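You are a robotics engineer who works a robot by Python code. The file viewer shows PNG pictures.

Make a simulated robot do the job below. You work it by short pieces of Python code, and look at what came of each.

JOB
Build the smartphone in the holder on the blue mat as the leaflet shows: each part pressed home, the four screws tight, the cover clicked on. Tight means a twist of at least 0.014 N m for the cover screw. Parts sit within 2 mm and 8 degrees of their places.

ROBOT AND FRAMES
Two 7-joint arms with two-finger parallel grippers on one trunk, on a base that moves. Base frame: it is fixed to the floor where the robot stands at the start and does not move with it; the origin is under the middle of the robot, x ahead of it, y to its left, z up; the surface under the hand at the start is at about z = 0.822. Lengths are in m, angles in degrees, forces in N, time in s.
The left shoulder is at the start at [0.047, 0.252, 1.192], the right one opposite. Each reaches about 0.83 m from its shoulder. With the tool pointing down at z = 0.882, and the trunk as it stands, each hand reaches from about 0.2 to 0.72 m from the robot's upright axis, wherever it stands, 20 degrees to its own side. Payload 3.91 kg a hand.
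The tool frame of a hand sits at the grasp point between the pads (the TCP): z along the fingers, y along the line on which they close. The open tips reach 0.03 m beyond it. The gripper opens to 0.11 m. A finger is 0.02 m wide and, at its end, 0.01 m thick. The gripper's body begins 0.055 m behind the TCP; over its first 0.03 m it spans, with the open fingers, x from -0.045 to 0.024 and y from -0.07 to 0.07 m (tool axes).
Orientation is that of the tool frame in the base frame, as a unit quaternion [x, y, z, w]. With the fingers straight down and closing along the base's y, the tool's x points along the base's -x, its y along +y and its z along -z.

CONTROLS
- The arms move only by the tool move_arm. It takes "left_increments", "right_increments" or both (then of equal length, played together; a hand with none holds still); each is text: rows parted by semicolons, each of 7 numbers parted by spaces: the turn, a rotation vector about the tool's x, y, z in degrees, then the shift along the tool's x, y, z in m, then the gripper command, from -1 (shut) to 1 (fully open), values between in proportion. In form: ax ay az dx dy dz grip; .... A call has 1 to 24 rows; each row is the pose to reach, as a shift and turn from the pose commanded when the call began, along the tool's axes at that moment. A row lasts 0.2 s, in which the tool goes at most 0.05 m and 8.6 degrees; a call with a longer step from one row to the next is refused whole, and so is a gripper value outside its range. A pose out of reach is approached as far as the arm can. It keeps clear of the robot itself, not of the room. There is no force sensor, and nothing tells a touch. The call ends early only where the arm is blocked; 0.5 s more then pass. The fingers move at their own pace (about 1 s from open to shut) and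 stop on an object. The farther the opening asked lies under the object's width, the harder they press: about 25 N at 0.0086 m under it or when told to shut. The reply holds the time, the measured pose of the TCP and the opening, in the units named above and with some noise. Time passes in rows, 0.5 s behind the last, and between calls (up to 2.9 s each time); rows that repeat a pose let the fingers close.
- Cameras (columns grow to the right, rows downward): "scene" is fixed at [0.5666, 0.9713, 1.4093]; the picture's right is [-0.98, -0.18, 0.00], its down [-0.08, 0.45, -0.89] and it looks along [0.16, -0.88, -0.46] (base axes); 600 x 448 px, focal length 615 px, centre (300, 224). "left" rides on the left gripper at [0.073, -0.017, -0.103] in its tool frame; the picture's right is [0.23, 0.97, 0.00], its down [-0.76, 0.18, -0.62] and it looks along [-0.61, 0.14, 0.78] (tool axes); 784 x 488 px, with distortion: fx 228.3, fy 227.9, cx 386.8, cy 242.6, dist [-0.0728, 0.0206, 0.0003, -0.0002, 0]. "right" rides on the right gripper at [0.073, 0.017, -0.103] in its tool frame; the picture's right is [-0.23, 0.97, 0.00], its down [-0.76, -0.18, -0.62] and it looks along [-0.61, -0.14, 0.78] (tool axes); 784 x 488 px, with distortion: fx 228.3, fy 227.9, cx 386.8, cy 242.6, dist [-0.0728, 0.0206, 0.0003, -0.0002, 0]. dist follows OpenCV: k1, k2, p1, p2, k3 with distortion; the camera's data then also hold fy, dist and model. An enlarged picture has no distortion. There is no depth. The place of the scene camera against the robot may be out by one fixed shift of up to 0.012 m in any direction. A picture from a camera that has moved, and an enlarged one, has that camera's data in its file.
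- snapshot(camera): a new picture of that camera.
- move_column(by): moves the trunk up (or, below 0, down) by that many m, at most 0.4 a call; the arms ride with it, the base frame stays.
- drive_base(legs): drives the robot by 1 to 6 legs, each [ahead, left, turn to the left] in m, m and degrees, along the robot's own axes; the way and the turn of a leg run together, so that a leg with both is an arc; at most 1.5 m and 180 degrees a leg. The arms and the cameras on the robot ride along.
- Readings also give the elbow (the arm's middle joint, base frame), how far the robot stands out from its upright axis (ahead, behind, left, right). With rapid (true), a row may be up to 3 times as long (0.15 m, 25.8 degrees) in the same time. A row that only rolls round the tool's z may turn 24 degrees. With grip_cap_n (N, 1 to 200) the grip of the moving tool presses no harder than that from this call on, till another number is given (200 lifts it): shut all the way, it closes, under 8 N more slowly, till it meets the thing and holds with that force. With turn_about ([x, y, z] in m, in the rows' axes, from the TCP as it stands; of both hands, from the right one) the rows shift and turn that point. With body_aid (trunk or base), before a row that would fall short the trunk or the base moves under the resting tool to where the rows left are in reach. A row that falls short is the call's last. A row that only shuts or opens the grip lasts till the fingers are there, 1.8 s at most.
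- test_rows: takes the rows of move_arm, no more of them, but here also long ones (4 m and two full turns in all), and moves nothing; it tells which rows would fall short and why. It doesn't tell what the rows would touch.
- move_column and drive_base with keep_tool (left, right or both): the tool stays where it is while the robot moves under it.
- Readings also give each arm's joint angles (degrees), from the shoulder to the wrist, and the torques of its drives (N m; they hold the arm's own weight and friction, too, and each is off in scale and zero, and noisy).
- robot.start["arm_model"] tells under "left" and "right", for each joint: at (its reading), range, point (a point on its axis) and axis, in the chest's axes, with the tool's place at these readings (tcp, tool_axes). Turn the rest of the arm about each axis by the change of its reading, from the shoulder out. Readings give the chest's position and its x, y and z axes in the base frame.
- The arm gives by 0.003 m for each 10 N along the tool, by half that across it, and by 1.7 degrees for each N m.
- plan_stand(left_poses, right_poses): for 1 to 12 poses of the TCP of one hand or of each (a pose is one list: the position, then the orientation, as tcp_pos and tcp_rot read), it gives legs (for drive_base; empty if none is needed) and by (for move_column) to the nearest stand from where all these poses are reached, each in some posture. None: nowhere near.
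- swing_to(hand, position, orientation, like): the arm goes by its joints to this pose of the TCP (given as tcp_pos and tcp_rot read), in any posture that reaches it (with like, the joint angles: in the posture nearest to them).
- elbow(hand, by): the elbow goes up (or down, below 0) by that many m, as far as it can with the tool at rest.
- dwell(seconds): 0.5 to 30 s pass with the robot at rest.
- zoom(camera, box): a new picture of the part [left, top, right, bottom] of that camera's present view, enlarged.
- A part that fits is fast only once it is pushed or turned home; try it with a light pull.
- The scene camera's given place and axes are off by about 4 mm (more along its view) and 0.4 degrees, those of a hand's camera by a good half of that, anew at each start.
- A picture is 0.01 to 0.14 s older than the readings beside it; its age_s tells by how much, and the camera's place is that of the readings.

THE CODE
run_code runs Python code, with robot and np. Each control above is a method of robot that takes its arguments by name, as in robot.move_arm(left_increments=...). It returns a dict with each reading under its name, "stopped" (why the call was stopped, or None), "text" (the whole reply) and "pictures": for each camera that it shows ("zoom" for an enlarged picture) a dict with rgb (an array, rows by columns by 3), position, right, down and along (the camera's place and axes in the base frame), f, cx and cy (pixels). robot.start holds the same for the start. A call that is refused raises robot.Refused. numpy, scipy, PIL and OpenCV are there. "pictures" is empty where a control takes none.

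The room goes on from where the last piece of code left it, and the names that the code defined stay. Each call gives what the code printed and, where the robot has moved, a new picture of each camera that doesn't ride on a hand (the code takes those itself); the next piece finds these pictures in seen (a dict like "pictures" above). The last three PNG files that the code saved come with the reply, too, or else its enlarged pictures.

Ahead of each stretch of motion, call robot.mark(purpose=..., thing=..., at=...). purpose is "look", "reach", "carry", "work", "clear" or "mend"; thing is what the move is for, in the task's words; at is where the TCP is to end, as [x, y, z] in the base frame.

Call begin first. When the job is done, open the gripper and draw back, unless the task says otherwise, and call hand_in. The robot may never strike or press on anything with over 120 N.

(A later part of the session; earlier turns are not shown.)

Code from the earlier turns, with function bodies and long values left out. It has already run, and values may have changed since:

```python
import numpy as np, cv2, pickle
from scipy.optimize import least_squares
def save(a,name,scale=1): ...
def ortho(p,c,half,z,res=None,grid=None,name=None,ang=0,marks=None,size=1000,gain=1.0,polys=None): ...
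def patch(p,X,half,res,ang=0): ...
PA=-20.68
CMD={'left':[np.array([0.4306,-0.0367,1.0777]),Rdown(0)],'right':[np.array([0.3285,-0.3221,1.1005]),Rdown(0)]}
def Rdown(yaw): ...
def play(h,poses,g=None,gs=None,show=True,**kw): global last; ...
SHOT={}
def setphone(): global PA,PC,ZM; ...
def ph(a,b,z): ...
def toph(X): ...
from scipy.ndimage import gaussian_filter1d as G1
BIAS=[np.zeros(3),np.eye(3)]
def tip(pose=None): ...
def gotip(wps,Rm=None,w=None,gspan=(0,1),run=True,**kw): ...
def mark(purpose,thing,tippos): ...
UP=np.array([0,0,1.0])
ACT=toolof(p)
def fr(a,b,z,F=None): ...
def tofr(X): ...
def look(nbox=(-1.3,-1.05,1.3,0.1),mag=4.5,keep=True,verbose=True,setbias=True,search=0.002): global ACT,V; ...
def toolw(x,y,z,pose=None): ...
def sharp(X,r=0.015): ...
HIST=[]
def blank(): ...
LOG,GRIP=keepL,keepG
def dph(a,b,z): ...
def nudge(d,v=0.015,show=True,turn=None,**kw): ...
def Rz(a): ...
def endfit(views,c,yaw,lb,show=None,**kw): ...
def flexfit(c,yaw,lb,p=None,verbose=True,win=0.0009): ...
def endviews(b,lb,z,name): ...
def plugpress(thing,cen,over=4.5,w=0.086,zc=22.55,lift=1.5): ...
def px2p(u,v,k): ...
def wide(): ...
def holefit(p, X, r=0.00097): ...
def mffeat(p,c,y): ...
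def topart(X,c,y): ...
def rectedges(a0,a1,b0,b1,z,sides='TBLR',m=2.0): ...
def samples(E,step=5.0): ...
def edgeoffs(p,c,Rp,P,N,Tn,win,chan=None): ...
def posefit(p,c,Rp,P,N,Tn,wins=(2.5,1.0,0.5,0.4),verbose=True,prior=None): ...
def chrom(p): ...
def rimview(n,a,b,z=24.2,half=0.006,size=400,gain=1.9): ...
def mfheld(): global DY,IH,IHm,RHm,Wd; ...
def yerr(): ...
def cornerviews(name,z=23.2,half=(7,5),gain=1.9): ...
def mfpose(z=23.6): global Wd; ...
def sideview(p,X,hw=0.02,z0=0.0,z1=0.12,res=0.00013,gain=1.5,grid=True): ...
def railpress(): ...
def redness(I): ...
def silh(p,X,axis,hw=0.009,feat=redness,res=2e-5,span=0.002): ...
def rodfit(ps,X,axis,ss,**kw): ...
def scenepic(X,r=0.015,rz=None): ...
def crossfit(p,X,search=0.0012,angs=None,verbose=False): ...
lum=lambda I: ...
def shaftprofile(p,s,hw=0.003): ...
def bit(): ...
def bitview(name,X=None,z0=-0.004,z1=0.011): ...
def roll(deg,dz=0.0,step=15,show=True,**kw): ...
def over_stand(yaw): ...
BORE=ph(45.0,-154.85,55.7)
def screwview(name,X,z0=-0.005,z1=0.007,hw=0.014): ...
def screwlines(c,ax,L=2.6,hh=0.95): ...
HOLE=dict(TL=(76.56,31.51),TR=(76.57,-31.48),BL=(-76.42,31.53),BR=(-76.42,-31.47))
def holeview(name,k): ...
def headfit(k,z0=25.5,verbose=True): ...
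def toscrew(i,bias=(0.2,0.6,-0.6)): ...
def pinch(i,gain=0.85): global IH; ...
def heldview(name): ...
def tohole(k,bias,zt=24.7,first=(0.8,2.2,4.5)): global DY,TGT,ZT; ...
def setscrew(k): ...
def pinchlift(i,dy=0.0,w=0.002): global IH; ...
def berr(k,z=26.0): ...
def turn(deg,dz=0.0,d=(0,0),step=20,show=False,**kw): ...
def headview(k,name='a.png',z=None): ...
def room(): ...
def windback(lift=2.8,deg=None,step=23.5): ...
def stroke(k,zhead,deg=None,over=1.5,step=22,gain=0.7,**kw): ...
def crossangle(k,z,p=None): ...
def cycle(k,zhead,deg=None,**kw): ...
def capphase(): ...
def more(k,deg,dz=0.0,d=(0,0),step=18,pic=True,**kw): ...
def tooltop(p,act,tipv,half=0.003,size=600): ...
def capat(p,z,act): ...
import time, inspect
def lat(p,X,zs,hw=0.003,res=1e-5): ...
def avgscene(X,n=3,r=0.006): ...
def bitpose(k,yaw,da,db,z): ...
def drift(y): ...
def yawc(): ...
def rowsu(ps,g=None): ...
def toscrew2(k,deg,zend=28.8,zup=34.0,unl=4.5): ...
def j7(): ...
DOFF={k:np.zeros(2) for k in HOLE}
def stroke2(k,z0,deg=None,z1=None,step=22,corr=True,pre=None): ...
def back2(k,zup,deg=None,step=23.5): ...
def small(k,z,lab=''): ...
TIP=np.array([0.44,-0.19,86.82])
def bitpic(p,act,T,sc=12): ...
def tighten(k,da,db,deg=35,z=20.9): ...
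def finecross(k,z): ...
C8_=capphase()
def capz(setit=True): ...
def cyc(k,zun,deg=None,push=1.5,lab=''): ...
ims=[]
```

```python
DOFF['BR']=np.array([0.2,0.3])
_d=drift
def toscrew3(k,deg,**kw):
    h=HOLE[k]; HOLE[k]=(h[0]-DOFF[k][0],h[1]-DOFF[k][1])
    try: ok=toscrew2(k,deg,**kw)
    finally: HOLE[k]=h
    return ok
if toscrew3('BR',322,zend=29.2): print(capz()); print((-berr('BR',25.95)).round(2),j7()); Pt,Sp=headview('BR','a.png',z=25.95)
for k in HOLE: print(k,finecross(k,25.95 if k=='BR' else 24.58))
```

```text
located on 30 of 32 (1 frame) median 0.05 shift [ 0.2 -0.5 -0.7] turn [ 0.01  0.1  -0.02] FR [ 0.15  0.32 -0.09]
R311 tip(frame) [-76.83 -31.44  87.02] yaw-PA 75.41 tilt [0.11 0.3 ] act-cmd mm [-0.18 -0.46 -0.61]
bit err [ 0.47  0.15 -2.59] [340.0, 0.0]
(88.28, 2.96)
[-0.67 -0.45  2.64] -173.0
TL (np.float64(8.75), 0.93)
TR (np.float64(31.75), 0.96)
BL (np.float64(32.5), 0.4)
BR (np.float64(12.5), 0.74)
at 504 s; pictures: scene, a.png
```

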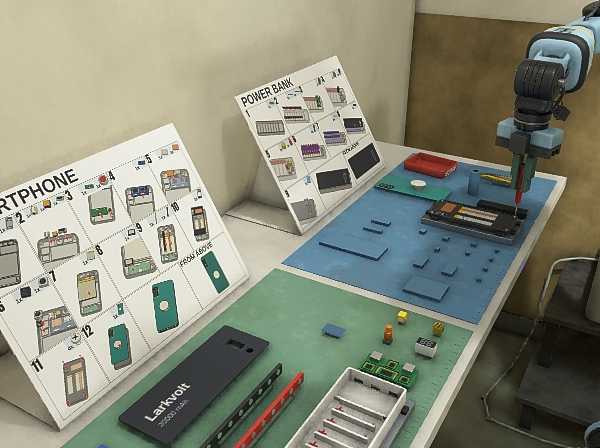

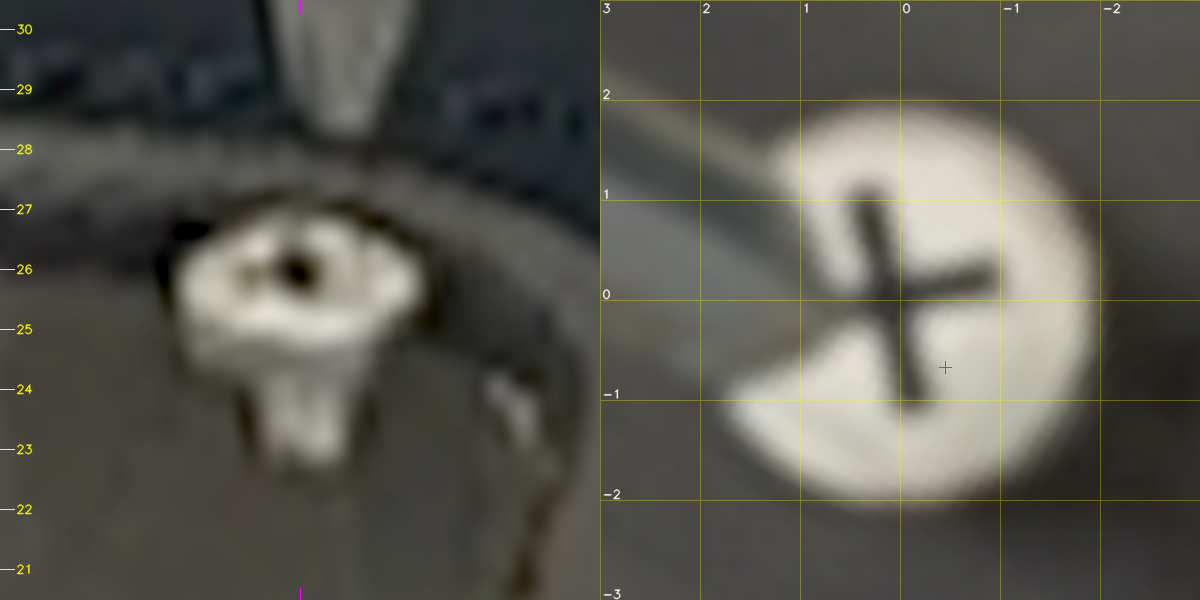

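```python
DOFF['BR']=np.array([-0.15,0.0])
z=stroke2('BR',24.5,deg=335); capz(); ims=[small('BR',tofr(bit())[2],'1')]; save(np.hstack(ims),'a.png')
if np.hypot(*berr('BR',0)[:2])<0.9:
    for i,zun in enumerate((25.63,25.31,25.0)):
        ims.append(cyc('BR',zun,lab=str(i+2),push=1.4)); save(np.hstack(ims),'a.png')
```

```text
BR turned 335 bit-hole [-0.03  0.62 25.22] act-cmd z 1.04 j7 163.2 FR [ 0.26  0.36 -0.1 ]
  hover [0.4  0.02 1.89]
BR turned 330 bit-hole [ 0.26 -0.41 24.92] act-cmd z 1.01 j7 163.8 FR [ 0.26  0.36 -0.11]
  hover [-0.32 -0.26  2.33]
BR turned 330 bit-hole [ 0.08  0.19 24.62] act-cmd z 1.03 j7 163.6 FR [ 0.26  0.34 -0.13]
  hover [-0.52 -0.07  2.55]
BR turned 330 bit-hole [ 0.   -0.46 24.35] act-cmd z 1.07 j7 163.9 FR [ 0.24  0.34 -0.13]
at 531 s; pictures: scene, a.png
```

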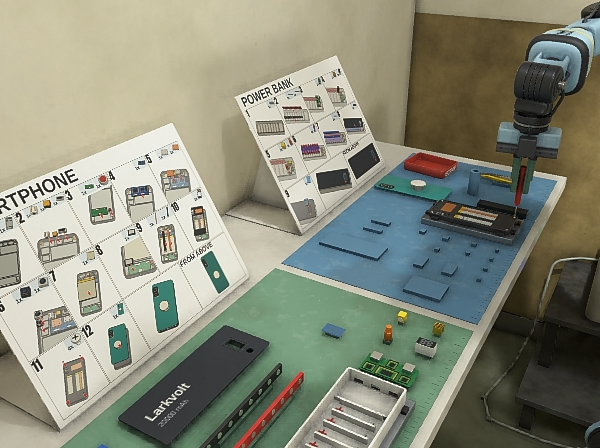

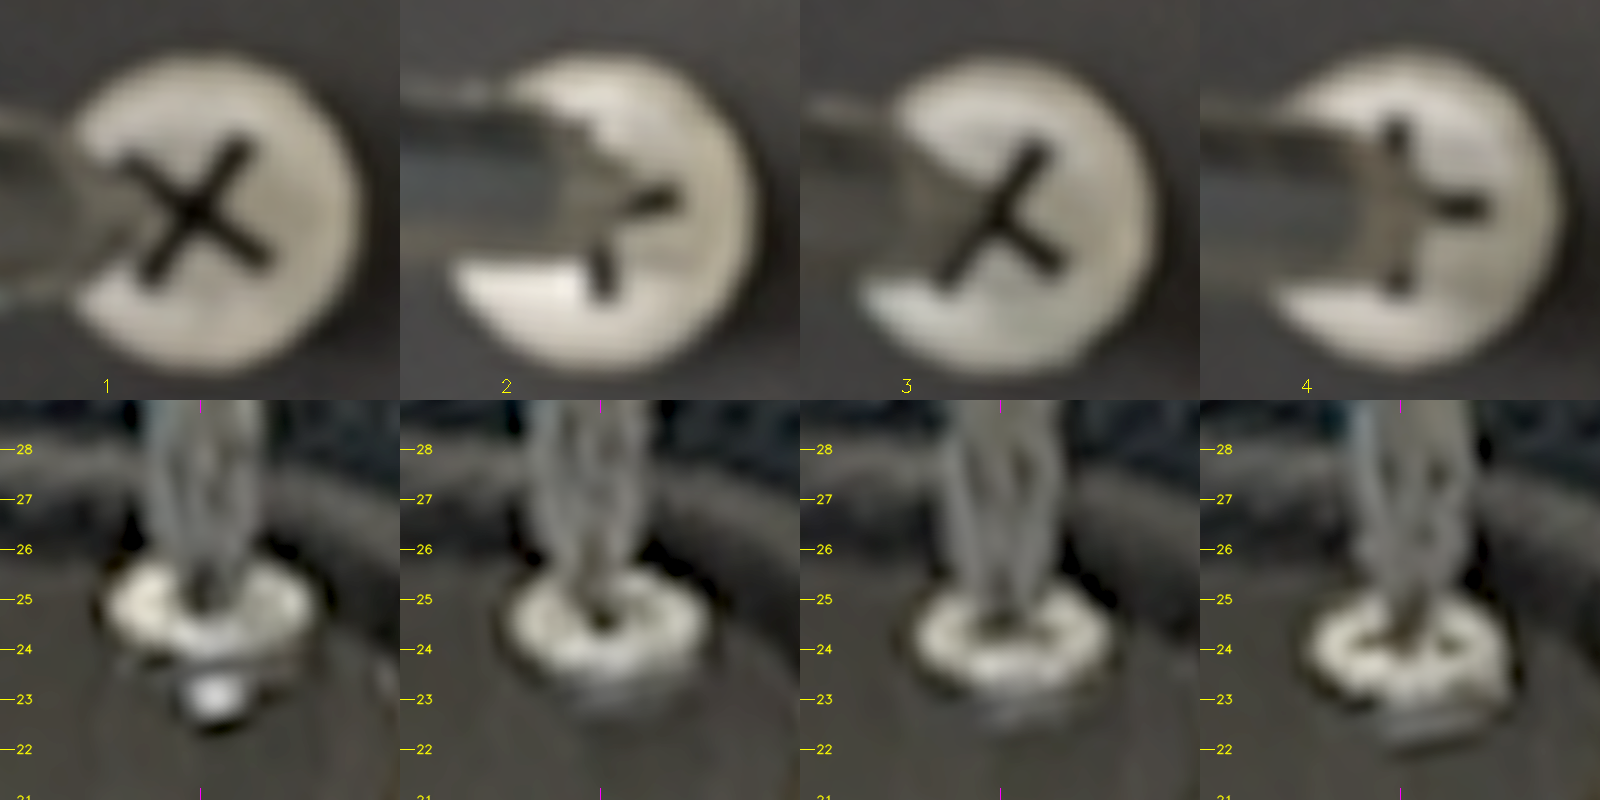

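```python
back2('BR',24.72+2.4); look(setbias=False,verbose=False); capz(); print('hover',(-berr('BR',24.72)).round(2),finecross('BR',24.72),yawc())
DOFF['BR']=np.array([0.25,0.05])
z=stroke2('BR',20.9,z1=20.9); print(capz()); Pt,Sp=headview('BR','a.png',z=24.2)
```

```text
driver length now 90.03
hover [0.3  0.96 0.28] (np.float64(21.25), 0.91) 68.98470234801395
BR turned 330 bit-hole [-0.27  1.18 24.35] act-cmd z 3.45 j7 164.0 FR [ 0.22  0.3  -0.16]
(90.0, 2.83)
at 539 s; pictures: scene, a.png
```

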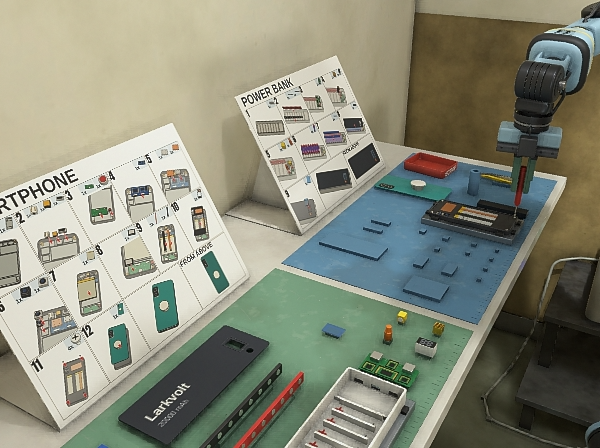

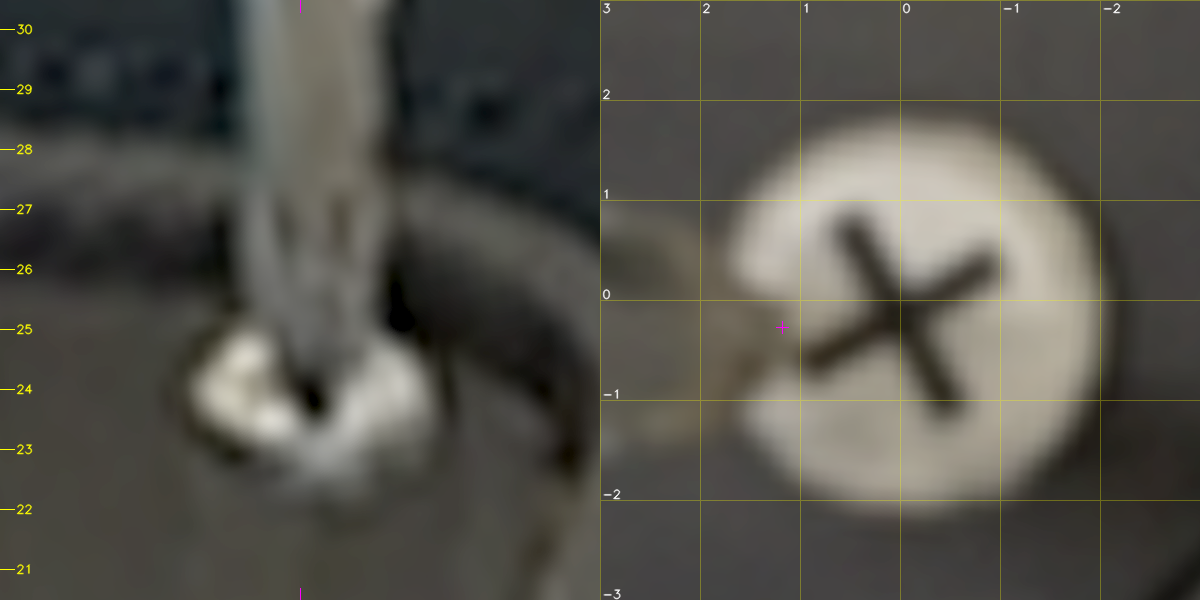

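```python
hh={h['n']:h for h in HIST}
def maskedcross(n,k,z,a0,T,p=None):
    p=p or SHOT[n]['p']; X=fr(*HOLE[k],z,F=p.get('FR')); res=3e-5; I,_=patch(p,X,0.0021,res); I=I.astype(np.float32).mean(2); m=I.shape[0]//2
    g=np.arange(-m,m+1)*res*1000; A,B=np.meshgrid(-g,-g,indexing='ij')
    # the bit's outline, thrown on the head's plane
    act=hh[n]['act']; hid=np.zeros(I.shape,bool)
    for s in np.arange(0,12,0.25):
        Q=toolw(T[0],T[1],T[2]-s,pose=act); d=Q-p['position']; Y=p['position']+d*(X[2]-p['position'][2])/d[2]-X
        hid|=np.hypot(A-Y[0]*1000,B-Y[1]*1000)<min(0.55+s*0.45,1.3)
    bg=cv2.GaussianBlur(cv2.morphologyEx(I,cv2.MORPH_CLOSE,np.ones((27,27),np.uint8)),(0,0),3); D=1-I/np.maximum(bg,1)
    best=None
    def model(x):
        t=np.radians(PA+x[2]); u=(A-x[0])*np.cos(t)+(B-x[1])*np.sin(t); v=-(A-x[0])*np.sin(t)+(B-x[1])*np.cos(t); S=lambda w:1/(1+np.exp(w/0.05))
        return x[3]*np.maximum(S(abs(u)-1.12)*S(abs(v)-0.15),S(abs(v)-1.12)*S(abs(u)-0.15))
    ok=~hid&(np.hypot(A,B)<1.6)
    for cx in(-0.25,0,0.25):
        for cy in(-0.25,0,0.25):
            s=least_squares(lambda x:(model(x)-D)[ok],[cx,cy,a0,0.6],loss='soft_l1',f_scale=0.1,x_scale=[.1,.1,5,.3])
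            if best is None or s.cost<best.cost: best=s
    vis=np.dstack([I]*3); vis[hid]*=[0.7,0.7,1.0]; e=cv2.Canny((model(best.x)>0.3*best.x[3]).astype(np.uint8)*255,50,100)>0
    vis=cv2.resize(np.clip(vis,0,255).astype(np.uint8),(250,250),interpolation=cv2.INTER_CUBIC); vis[cv2.resize(e.astype(np.uint8),(250,250),interpolation=cv2.INTER_NEAREST)>0]=[255,0,0]
    cv2.putText(vis,'%s %.1f'%(n,best.x[2]),(5,245),0,0.6,(255,255,0),2); return best.x,vis
jobs=[('R266','TR',25.95,12,[0,-.15,90.9])]+[('R%d'%n,'TR',24.2,40,[0,-.15,89.9]) for n in(280,281,282)]+[('R283','TR',24.55,40,[0,-.15,89.9]),('R284','TR',24.2,40,[0,-.15,89.9])]+[('R%d'%n,'TR',24.55 if n==289 else 24.2,36,[.44,-.19,85.7]) for n in(285,287,288,289,290,291)]+[('R292','TL',25.95,75,[.44,-.19,85.7])]+[('R%d'%n,'TL',24.55 if n==299 else 24.2,9,[.3,-.19,86.8]) for n in(297,298,299,300)]
ims=[]
for j in jobs:
    x,v=maskedcross(*j); ims.append(v)
while len(ims)%6: ims.append(ims[0]*0)
save(np.vstack([np.hstack(ims[i:i+6]) for i in range(0,len(ims),6)]),'a.png')
for k in HOLE: print(k,finecross(k,24.2 if k=='BR' else 24.58))
```

```text
TL (np.float64(8.75), 0.96)
TR (np.float64(31.75), 0.98)
BL (np.float64(0.0), 0.31)
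BR (np.float64(28.25), 0.87)
at 539 s; pictures: a.png
```

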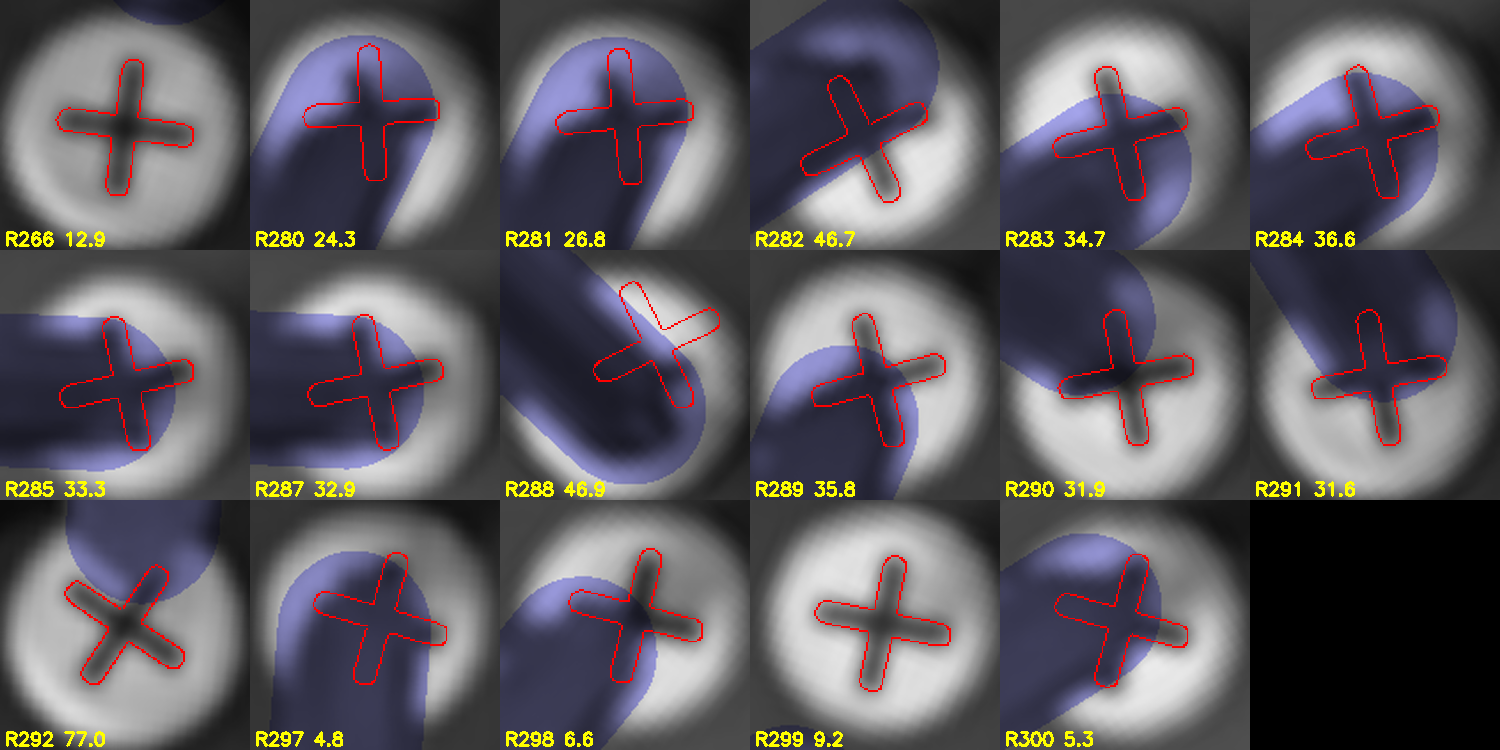

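```python
DOFF['TL']=np.array([0.1,0.0]); TIP[0]=0.3
_mark=mark
def mark(purpose,thing,tippos): _mark('mend' if MEND else purpose,thing,tippos)
MEND=True
if toscrew3('TL',305,zend=29.6,unl=5): print(capz()); print((-berr('TL',24.58)).round(2),j7()); Pt,Sp=headview('TL','a.png',z=24.58)
for k in HOLE: print(k,finecross(k,24.58))
```

```text
located on 35 of 37 (4 frame) median 0.05 shift [-1.   0.   0.1] turn [-0.04 -0.01  0.04] FR [ 0.02  0.22 -0.19]
R321 tip(frame) [77.35 31.9  89.17] yaw-PA 43.79 tilt [-0.19  0.35] act-cmd mm [ 0.39 -0.3  -0.46]
bit err [-0.54  0.28 -3.14] [320.0, -10.0]
(89.97, 2.93)
[ 0.44 -0.28  4.56] -154.6
TL (np.float64(8.25), 0.99)
TR (np.float64(31.75), 0.99)
BL (np.float64(-2.0), -1.0)
BR (np.float64(-2.0), -1.0)
at 544 s; pictures: scene, a.png
```

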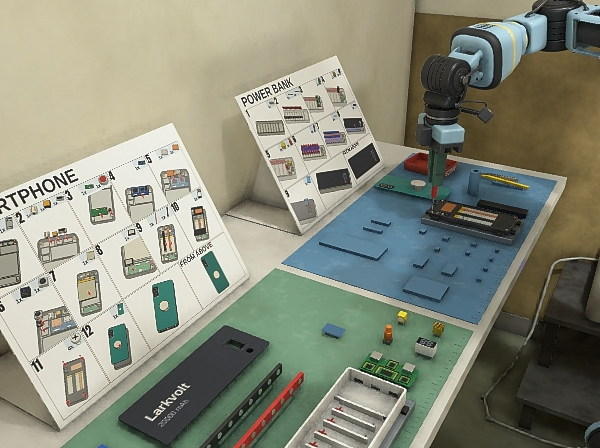

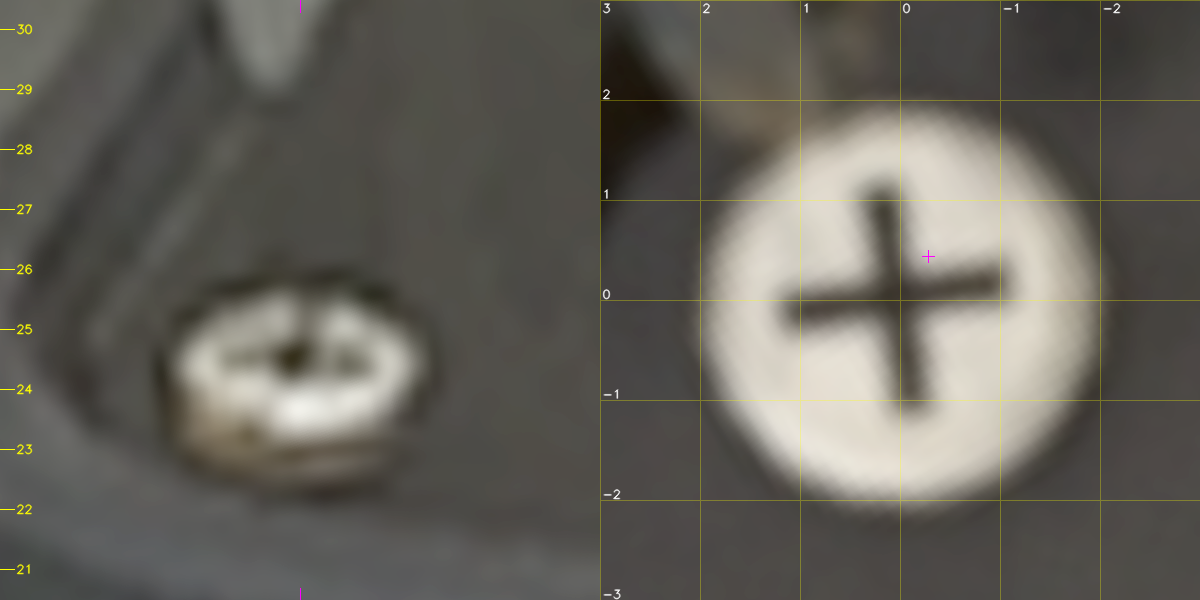

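```python
DOFF['TL']=np.array([0.6,0.0]); MEND=False
z=stroke2('TL',20.7,deg=160,z1=20.7,step=16); print(capz()); Pt,Sp=headview('TL','a.png',z=24.2)
```

```text
TL turned 160 bit-hole [-0.34  1.62 24.21] act-cmd z 3.51 j7 5.0 FR [ 0.02  0.22 -0.19]
(89.94, 3.23)
at 547 s; pictures: scene, a.png
```

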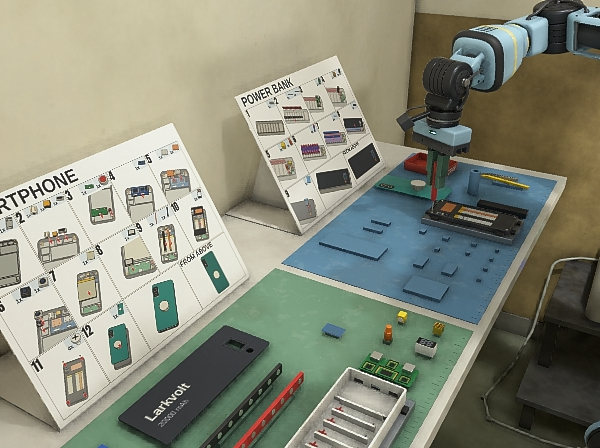

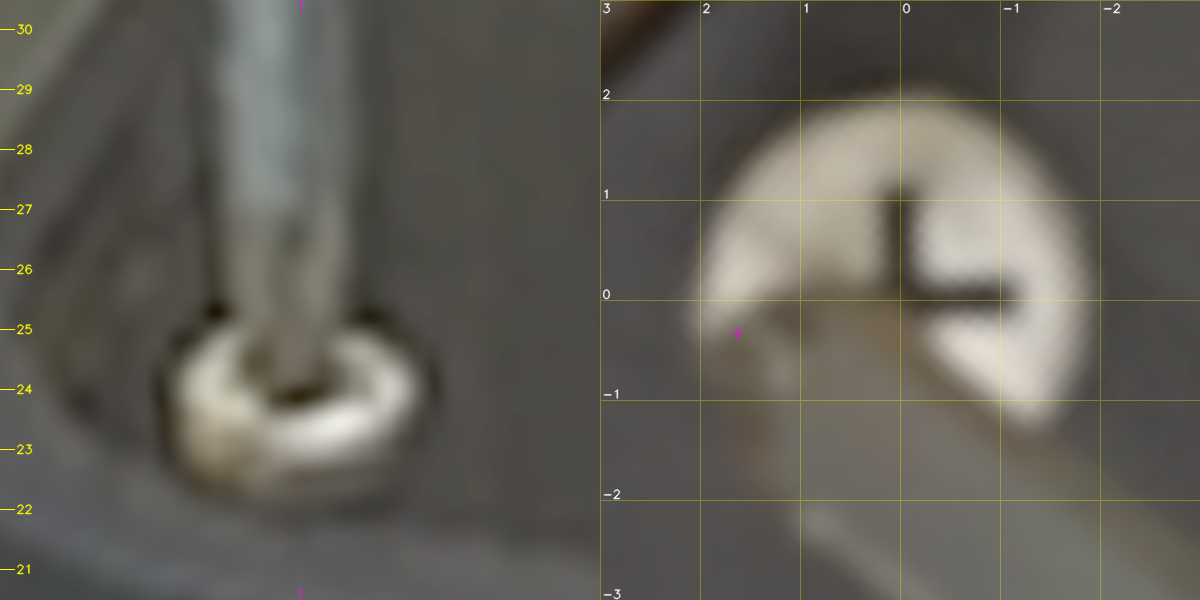

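```python
t0=time.time(); T7=[]
for i in range(25):
    r=robot.snapshot(camera='scene'); T7.append(r.get('right_joint torques'))
print(list(r.keys()),time.time()-t0); print(r['text'][:1500])
print(T7[:25])
```

```text
['stopped', 'text', 'taken', 'pictures'] 11.528810501098633
taken
[None, None, None, None, None, None, None, None, None, None, None, None, None, None, None, None, None, None, None, None, None, None, None, None, None]
at 547 s; pictures: none, as the robot has not moved
```

```python
i0=[h['log'] for h in HIST if h['n']=='R266'][0]
prev=None
for i in range(i0-2,len(LOG)):
    L_=LOG[i]; q=L_['r']['right_joint angles'][6]; zc=tofr(L_['cmd'][0])[2]
    print(i,[h['n'] for h in HIST if h['log']==i+1],'dq7 %.0f'%(q-prev if prev is not None else 0),'q7',q,'dz %.1f'%((L_['r']['right_tcp_pos'][2]-L_['cmd'][0][2])*1000),'t7',L_['r']['right_joint torques'][6]); prev=q
a=np.array([[L_['r']['right_joint angles'][6],L_['r']['right_joint torques'][6]] for L_ in LOG if L_['h']=='right']); dq=np.diff(a[:,0]); t7=a[1:,1]
for nm,m in (('cw',dq>5),('ccw',dq<-5),('still',abs(dq)<0.5)): print(nm,m.sum(),t7[m].mean().round(4),t7[m].std().round(4))
l7=np.array([L_['r']['left_joint torques'][6] for L_ in LOG if 'left_joint torques' in L_['r']]); print('left',len(l7),l7[-200:].mean(),l7[-200:].std())
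print(last['text'])
```

```text
299 [] dq7 0 q7 -44.0 dz -0.3 t7 0.04
300 ['R266'] dq7 -90 q7 -134.1 dz 1.3 t7 0.11
301 ['R267'] dq7 0 q7 -134.1 dz 0.5 t7 0.07
302 ['R268'] dq7 0 q7 -134.1 dz 1.4 t7 0.02
303 ['R269'] dq7 59 q7 -74.9 dz 1.2 t7 0.06
304 ['R270'] dq7 119 q7 43.8 dz 1.3 t7 0.09
305 ['R271'] dq7 118 q7 161.4 dz 1.5 t7 0.05
306 ['R272'] dq7 -315 q7 -153.6 dz -0.9 t7 0.02
307 ['R273'] dq7 315 q7 161.0 dz 1.0 t7 0.06
308 ['R274'] dq7 -314 q7 -153.5 dz 0.2 t7 -0.03
309 ['R275'] dq7 315 q7 161.1 dz 1.4 t7 0.1
310 ['R276'] dq7 -315 q7 -153.7 dz -0.7 t7 0.09
311 ['R277'] dq7 315 q7 161.1 dz 0.2 t7 0.09
312 ['R278'] dq7 -315 q7 -153.8 dz -0.3 t7 0.06
313 ['R279'] dq7 106 q7 -47.9 dz 0.8 t7 0.1
314 [] dq7 0 q7 -47.9 dz 1.7 t7 0.08
315 ['R280'] dq7 99 q7 51.1 dz 1.9 t7 0.12
316 ['R281'] dq7 -0 q7 50.9 dz 2.9 t7 -0.01
317 ['R282'] dq7 30 q7 80.4 dz 2.9 t7 0.13
318 ['R283'] dq7 0 q7 80.8 dz 0.7 t7 -0.02
319 ['R284'] dq7 -0 q7 80.7 dz 1.1 t7 0.11
320 ['R285', 'R286'] dq7 35 q7 115.7 dz 2.5 t7 0.12
321 ['R287'] dq7 0 q7 115.8 dz 2.5 t7 0.08
322 ['R288'] dq7 39 q7 154.8 dz 4.5 t7 0.11
323 ['R289'] dq7 -108 q7 47.0 dz -0.7 t7 0.08
324 ['R290'] dq7 98 q7 145.1 dz 3.5 t7 0.12
325 ['R291'] dq7 24 q7 169.3 dz 4.3 t7 0.11
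326 ['R292'] dq7 -310 q7 -141.1 dz 0.2 t7 0.05
327 ['R293'] dq7 305 q7 164.2 dz 2.4 t7 0.09
328 [] dq7 -326 q7 -161.9 dz -0.5 t7 0.09
329 ['R294'] dq7 326 q7 163.9 dz 1.3 t7 0.07
330 [] dq7 -326 q7 -162.5 dz -0.1 t7 0.03
331 ['R295'] dq7 327 q7 164.1 dz 1.3 t7 0.09
332 [] dq7 -326 q7 -162.2 dz -0.5 t7 0.08
333 ['R296'] dq7 326 q7 164.2 dz 1.4 t7 0.14
334 [] dq7 -327 q7 -162.5 dz -0.9 t7 0.06
335 ['R297'] dq7 199 q7 36.2 dz 2.1 t7 0.09
336 ['R298'] dq7 34 q7 70.6 dz 4.9 t7 0.09
337 ['R299'] dq7 -16 q7 54.8 dz 0.3 t7 0.04
338 ['R300'] dq7 34 q7 89.1 dz 4.9 t7 0.08
339 ['R301'] dq7 -210 q7 -120.6 dz 0.4 t7 0.07
340 ['R302'] dq7 286 q7 165.0 dz 1.3 t7 0.08
341 ['R303'] dq7 -328 q7 -162.9 dz -0.6 t7 0.05
342 ['R304'] dq7 327 q7 164.3 dz 0.9 t7 0.07
343 ['R305'] dq7 -328 q7 -163.3 dz -0.1 t7 0.08
344 ['R306'] dq7 326 q7 163.1 dz 2.3 t7 0.1
345 ['R307'] dq7 -326 q7 -162.6 dz 0.8 t7 0.03
346 ['R308'] dq7 327 q7 164.8 dz 2.3 t7 0.08
347 ['R309'] dq7 -313 q7 -147.9 dz 0.4 t7 0.08
348 ['R310'] dq7 302 q7 153.8 dz 4.3 t7 0.1
349 ['R311'] dq7 -327 q7 -173.0 dz 0.6 t7 0.13
350 ['R312'] dq7 336 q7 163.2 dz 2.1 t7 0.11
351 ['R313'] dq7 -330 q7 -166.9 dz -0.6 t7 0.0
352 ['R314'] dq7 331 q7 163.8 dz 1.6 t7 0.04
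353 ['R315'] dq7 -330 q7 -166.6 dz 0.6 t7 0.05
354 ['R316'] dq7 330 q7 163.6 dz 2.3 t7 -0.04
355 ['R317'] dq7 -330 q7 -166.4 dz 0.9 t7 0.05
356 ['R318'] dq7 330 q7 163.9 dz 1.9 t7 0.04
357 ['R319'] dq7 -330 q7 -165.9 dz -0.2 t7 0.08
358 ['R320'] dq7 330 q7 164.0 dz 3.8 t7 0.13
359 ['R321'] dq7 -319 q7 -154.6 dz 0.1 t7 0.15
360 ['R322'] dq7 160 q7 5.0 dz 4.5 t7 0.12
cw 55 0.0636 0.0464
ccw 45 0.0653 0.0401
still 243 0.0491 0.0328
left 361 -0.08595000000000001 0.044091921028687336
clock: 546.9
left_tcp_pos: [0.3293, 0.511, 1.0588]
left_tcp_rot: [-0.13, 0.992, 0.0, -0.002]
left_width: 0.11
left_joint angles: [124.1, 93.1, -89.8, 138.3, -80.3, 99.6, -119.2]
left_joint torques: [4.62, -2.71, 7.29, -0.1, -0.17, 0.0, -0.07]
left_elbow: [0.1019, 0.7062, 1.1942]
right_tcp_pos: [0.5008, -0.1995, 0.936]
right_tcp_rot: [0.929, 0.371, 0.003, -0.002]
right_width: 0.0114
right_joint angles: [113.1, 60.4, -104.3, 108.8, -92.8, 77.6, 5.0]
right_joint torques: [9.67, 0.19, 5.35, -0.58, 0.23, 0.07, 0.12]
right_elbow: [0.2792, -0.4062, 1.1894]
right joints allow a turn about the tool's z of: [160.0, -170.0]
trunk travel left (down, up): [-0.449, 0.065]
robot x, y, heading: [0.039, 0.1202, 0.1]
stands out: [0.549, 0.28, 0.654, 0.6]
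chest position: [0.069, 0.1203, 1.1977]
chest axes: [[0.9348, 0.0015, -0.3551], [-0.0018, 1.0, -0.0004], [0.3551, 0.001, 0.9348]]
at 547 s; pictures: none, as the robot has not moved
```

```python
T7=[]
for i in range(16):
    r=robot.dwell(seconds=0.5); T7.append(r['right_joint torques'][6])
print(T7,np.mean(T7),np.std(T7)/4,r['clock'])
```

```text
[0.04, 0.04, 0.06, 0.02, 0.1, 0.05, 0.01, 0.04, 0.06, 0.1, 0.06, 0.04, 0.07, 0.05, 0.08, 0.06] 0.05500000000000001 0.005994789404140899 555.0
at 555 s; pictures: scene
```

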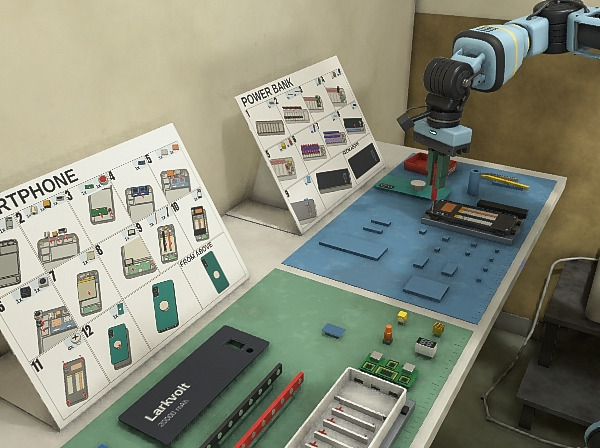

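```python
look(setbias=False); print(capz(),(-berr('TL',0)).round(2))
X=fr(*HOLE['TL'],24.2); Xm=fr(*HOLE['TL'],55)
Sp=scenepic(Xm,0.012,0.04); Pt=sharp(toolw(0,0,60),0.03)
a=sideview(Sp,X,hw=0.012,z0=0.018,z1=0.09,res=0.00008); b=sideview(Pt,X,hw=0.012,z0=0.018,z1=0.09,res=0.00008)
save(np.hstack([a,b]),'a.png')
for nm,p_ in(('scene',Sp),('hand',Pt)):
    us,I,r=lat(p_,X,[60,64,68,72,76,80],hw=0.010,res=2e-5); red=I[...,0]/np.maximum(I.sum(2),1)
    for z,g in zip([60,64,68,72,76,80],red):
        g=G1(g,5); th=(g.max()+g[:40].mean())/2 if False else 0.44; i=np.where(g>th)[0]
        if len(i): print(nm,z,'edges %.2f %.2f centre %.2f width %.2f'%(us[i[0]],us[i[-1]],(us[i[0]]+us[i[-1]])/2,us[i[-1]]-us[i[0]]),'axis of tool %.2f'%((toolw(0,0,(toph(ACT[0])[2]-z))-X)@r*1000),'r',(ACT[1].T@r).round(2))
```

```text
located on 35 of 36 (1 frame) median 0.03 shift [ 0.  -0.6 -0.5] turn [-0.01 -0.04 -0.  ] FR [ 0.02  0.22 -0.19]
R323 tip(frame) [75.8  32.18 84.27] yaw-PA -115.92 tilt [ 0.09 -0.52] act-cmd mm [0.42 0.79 3.53]
(89.94, 3.06) [-0.33  1.31 24.24]
scene 60 edges -5.70 5.80 centre 0.05 width 11.50 axis of tool 0.31 r [-0.69 -0.73 -0.01]
scene 64 edges -5.68 5.86 centre 0.09 width 11.54 axis of tool 0.35 r [-0.69 -0.73 -0.01]
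scene 68 edges -5.70 5.82 centre 0.06 width 11.52 axis of tool 0.38 r [-0.69 -0.73 -0.01]
scene 72 edges -5.72 5.86 centre 0.07 width 11.58 axis of tool 0.42 r [-0.69 -0.73 -0.01]
scene 76 edges -5.74 5.76 centre 0.01 width 11.50 axis of tool 0.45 r [-0.69 -0.73 -0.01]
scene 80 edges -5.76 -1.28 centre -3.52 width 4.48 axis of tool 0.49 r [-0.69 -0.73 -0.01]
hand 60 edges -3.66 7.02 centre 1.68 width 10.68 axis of tool 0.93 r [ 0.21 -0.98 -0.  ]
hand 64 edges -3.60 7.00 centre 1.70 width 10.60 axis of tool 0.94 r [ 0.21 -0.98 -0.  ]
hand 68 edges -3.56 6.98 centre 1.71 width 10.54 axis of tool 0.96 r [ 0.21 -0.98 -0.  ]
hand 72 edges -3.50 7.04 centre 1.77 width 10.54 axis of tool 0.97 r [ 0.21 -0.98 -0.  ]
hand 76 edges -2.42 6.26 centre 1.92 width 8.68 axis of tool 0.98 r [ 0.21 -0.98 -0.  ]
hand 80 edges -3.24 6.44 centre 1.60 width 9.68 axis of tool 1.00 r [ 0.21 -0.98 -0.  ]
at 555 s; pictures: a.png
```

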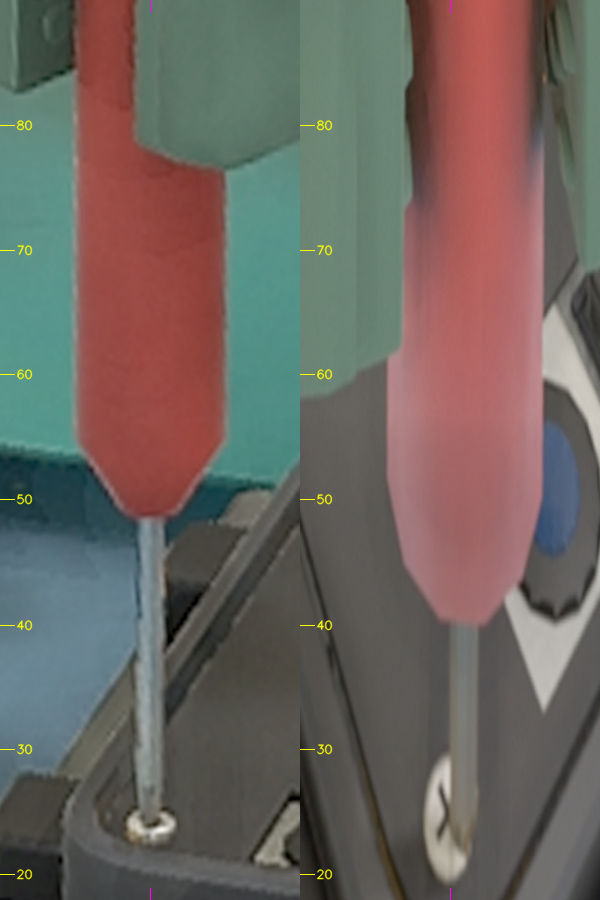

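```python
HND=np.array([0.55,-0.16,58.5])
Rm=Rdown(PA-90); t0=CMD['right'][0]+CMD['right'][1][:,2]*0.03
BIAS[0]=np.array([0.1,-0.4,-0.7])/1000; BIAS[1]=np.eye(3)
tg=np.r_[BORE[:2],ZM+0.060+0.031]-Rm@np.r_[HND[:2],0]/1000; t0=t0+BIAS[0]
wps=[np.r_[t0[:2],ZM+0.118],np.r_[tg[:2],ZM+0.140],tg]
ps,gs=gotip(wps,Rm,v=0.14,acc=0.25,rad=0.02,rspan=(0.12,0.75),run=False)
print([tuple(toph(p+BIAS[0]+R@TIP/1000).round(0)) for p,R in ps])
```

```text
[(np.float64(76.0), np.float64(31.0), np.float64(25.0)), (np.float64(76.0), np.float64(31.0), np.float64(38.0)), (np.float64(74.0), np.float64(22.0), np.float64(57.0)), (np.float64(70.0), np.float64(-3.0), np.float64(62.0)), (np.float64(66.0), np.float64(-28.0), np.float64(65.0)), (np.float64(62.0), np.float64(-54.0), np.float64(68.0)), (np.float64(58.0), np.float64(-79.0), np.float64(71.0)), (np.float64(53.0), np.float64(-104.0), np.float64(74.0)), (np.float64(49.0), np.float64(-129.0), np.float64(77.0)), (np.float64(45.0), np.float64(-152.0), np.float64(72.0)), (np.float64(45.0), np.float64(-155.0), np.float64(49.0)), (np.float64(45.0), np.float64(-155.0), np.float64(36.0)), (np.float64(45.0), np.float64(-155.0), np.float64(31.0))]
at 555 s; pictures: none, as the robot has not moved
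```

```python
wps=[np.r_[t0[:2],ZM+0.118],np.r_[tg[:2],ZM+0.146],tg]
mark('carry','screwdriver',np.r_[BORE[:2],ZM+0.061])
gotip(wps,Rm,v=0.11,acc=0.2,rad=0.013,rspan=(0.12,0.75))
look(); print(capz(),'bit',toph(bit()).round(2),'handle-bore',(toph(toolw(*HND))-toph(BORE)).round(2))
X=np.r_[BORE[:2],ZM+0.056]; Sp=scenepic(X,0.02,0.03); Pt=sharp(X,0.025)
save(np.hstack([sideview(Sp,X,hw=0.016,z0=0.04,z1=0.09,res=0.00007)[:700],ortho(Pt,X,0.018,BORE[2],size=700,ang=PA,gain=1.3,grid=0.005,marks=[X])[:700]]),'a.png')
```

```text
t 558.6 tcp [ 0.4042 -0.3646  0.9421] -cmd mm [-0.5 -1.3 -0.4] rot err [ 0.06  0.32 -0.15] w 0.0114 q [111.6, 89.9, -102.0, 114.3, -94.3, 80.2, -44.4] elb [0.1167, -0.4604, 1.1869] chest [0.0684, 0.1199, 1.1999]
located on 35 of 36 (0 frame) median 0.07 shift [ 0.6  1.3 -0.1] turn [ 0.02  0.01 -0.03] FR [ 0.02  0.22 -0.19]
R324 tip(frame) [  45.53 -155.79   90.64] yaw-PA -90.13 tilt [0.02 0.31] act-cmd mm [ 0.02 -0.67 -1.06]
(89.91, 1.93) bit [  44.52 -155.51   30.61] handle-bore [-0.28 -0.37  6.44]
at 559 s; pictures: scene, a.png
```

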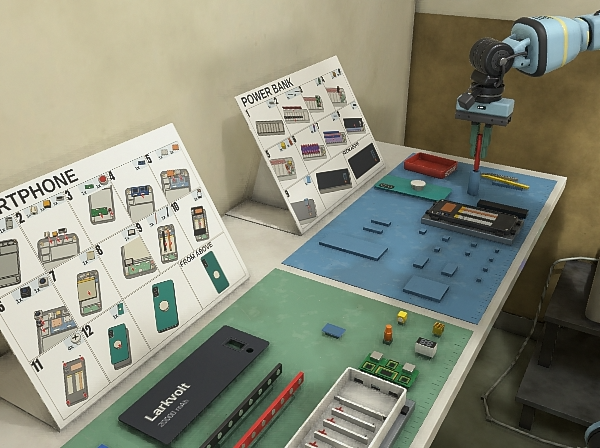

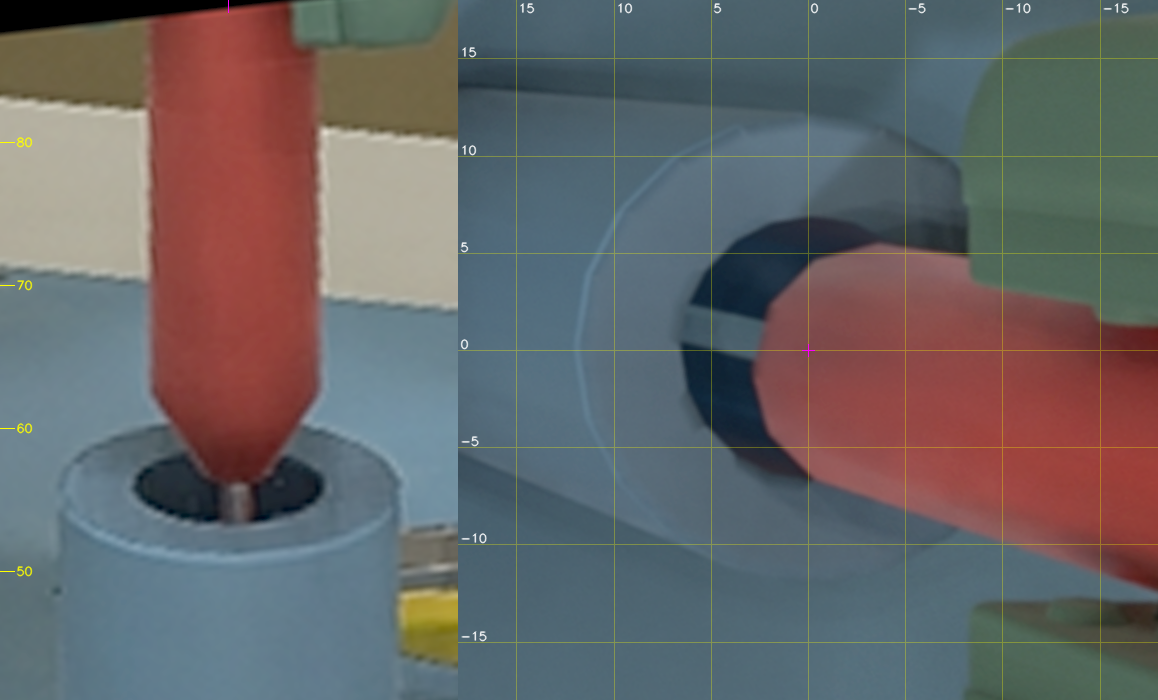

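```python
def herr_(): return toph(BORE)-toph(toolw(*HND))
e=herr_(); nudge(dph(e[0],e[1],e[2]+1.0),v=0.02,show=False); look(); e=herr_(); print(e.round(2))
if np.hypot(*e[:2])<0.3:
    nudge(dph(e[0]*0.7,e[1]*0.7,e[2]-2.0),v=0.02,show=False); look(setbias=False); print(herr_().round(2))
```

```text
located on 39 of 39 (0 frame) median 0.05 shift [ 0.3 -0.5 -1. ] turn [-0.01 -0.03  0.04] FR [ 0.02  0.22 -0.19]
R325 tip(frame) [  45.8  -154.24   85.87] yaw-PA -90.11 tilt [0.01 0.25] act-cmd mm [ 0.4   0.44 -0.39]
[-0.03 -1.18 -1.67]
at 560 s; pictures: scene, 6598_zoom.png, 6599_zoom.png, 6600_zoom.png
```

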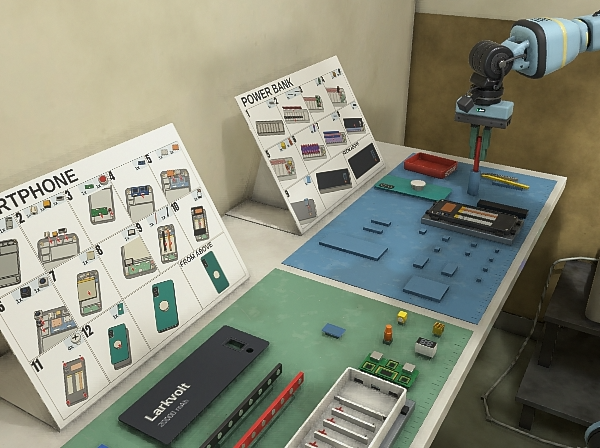

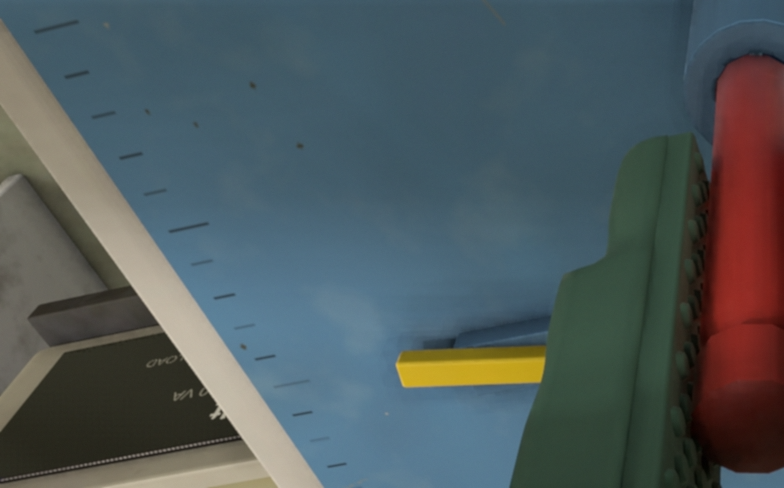

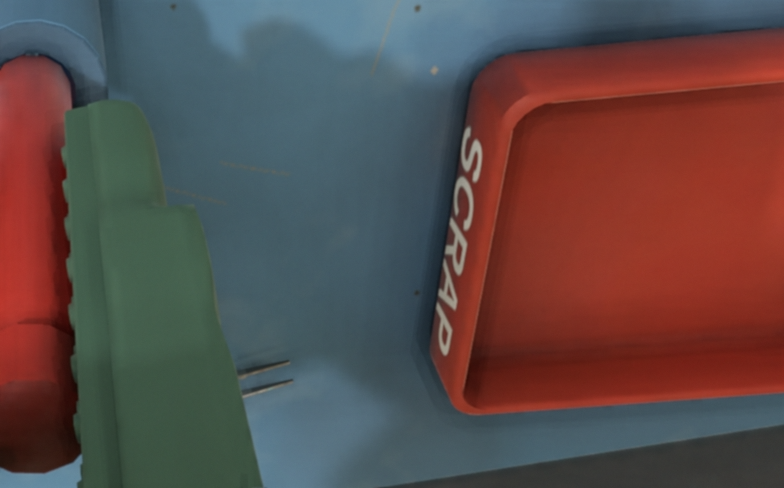

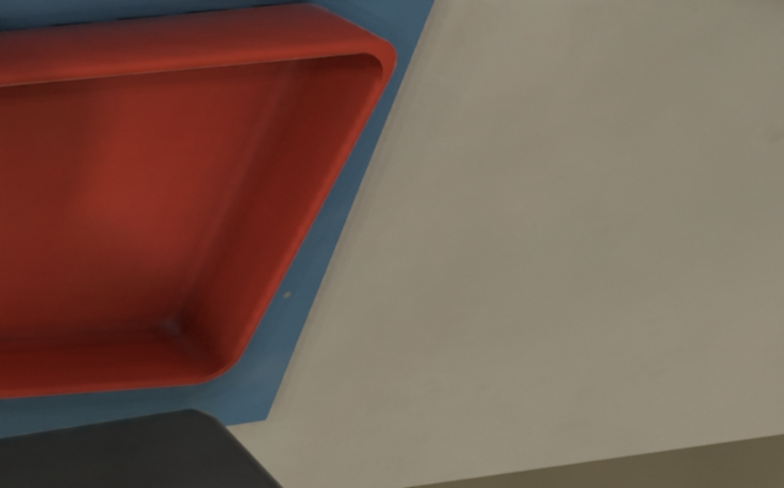

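```python
e=herr_(); nudge(dph(e[0],e[1]*0.75,-0.5),v=0.02,show=False); look(); e=herr_(); print(e.round(2))
if np.hypot(*e[:2])<0.35:
    nudge(dph(e[0]*0.5,e[1]*0.5,e[2]-2.0),v=0.02,show=False); look(setbias=False); print(herr_().round(2))
blank()
```

```text
located on 38 of 38 (0 frame) median 0.05 shift [-0.7  1.   0.5] turn [-0.05 -0.02 -0.02] FR [ 0.02  0.22 -0.19]
R326 tip(frame) [  46.42 -155.3    85.51] yaw-PA -90.16 tilt [0.06 0.31] act-cmd mm [ 0.97  0.03 -0.25]
[-0.6  -0.14 -1.31]
at 560 s; pictures: scene, none.png
```

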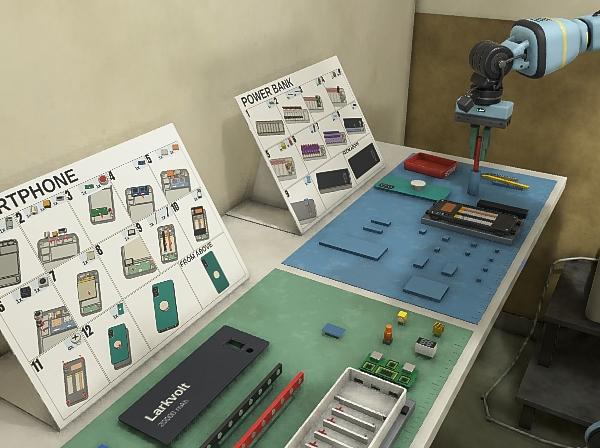

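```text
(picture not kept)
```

```python
e=herr_(); p,Rm=CMD['right']; d=dph(e[0]*0.95,e[1]*0.5,0)
play('right',[(p+d-UP*0.0004,Rm),(p+d-UP*0.0016,Rm),(p+d-UP*0.0032,Rm)],show=False); look(setbias=False); print(herr_().round(2)); blank()
```

```text
located on 37 of 37 (0 frame) median 0.05 shift [0.  0.8 0.4] turn [-0.06 -0.01  0.06] FR [ 0.02  0.22 -0.19]
R327 tip(frame) [  46.23 -155.59   81.8 ] yaw-PA -90.12 tilt [0.04 0.28] act-cmd mm [ 1.24 -0.3  -0.76]
[-0.44  0.16  2.4 ]
at 561 s; pictures: scene, none.png
```

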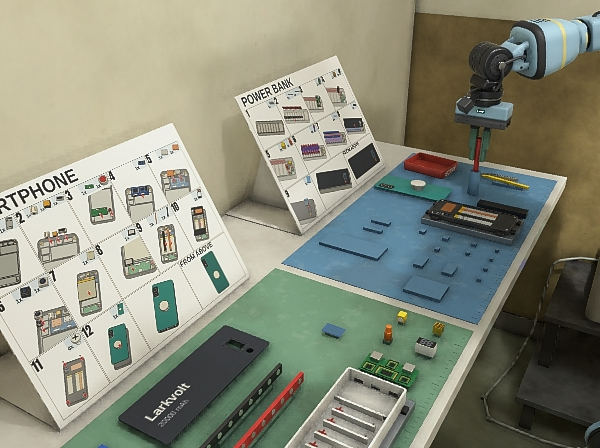

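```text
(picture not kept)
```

```python
nudge(dph(-0.25,0.1,61.0-toph(tip())[2]),v=0.04,show=False); look(); print(capz(),toph(bit()).round(2),herr_().round(2))
Xc_=ph(158,-100,5); Sp=scenepic(Xc_,0.09,0.02); save(cv2.resize(Sp['rgb'],None,fx=1.0,fy=1.0),'a.png')
Wv=wide(); save(ortho(Wv,Xc_,0.1,ZM+0.003,size=1000,ang=PA,gain=1.3,grid=0.01),'b.png')
```

```text
located on 34 of 34 (0 frame) median 0.06 shift [-0.4  0.1  1.4] turn [ 0.    0.02 -0.12] FR [ 0.02  0.22 -0.19]
R328 tip(frame) [  45.58 -155.4    61.68] yaw-PA -90.19 tilt [-0.05  0.22] act-cmd mm [ 0.86 -0.03 -0.08]
(89.94, 1.61) [  44.69 -155.17    1.65] [ 0.18  0.   22.52]
at 563 s; pictures: scene, a.png, b.png
```

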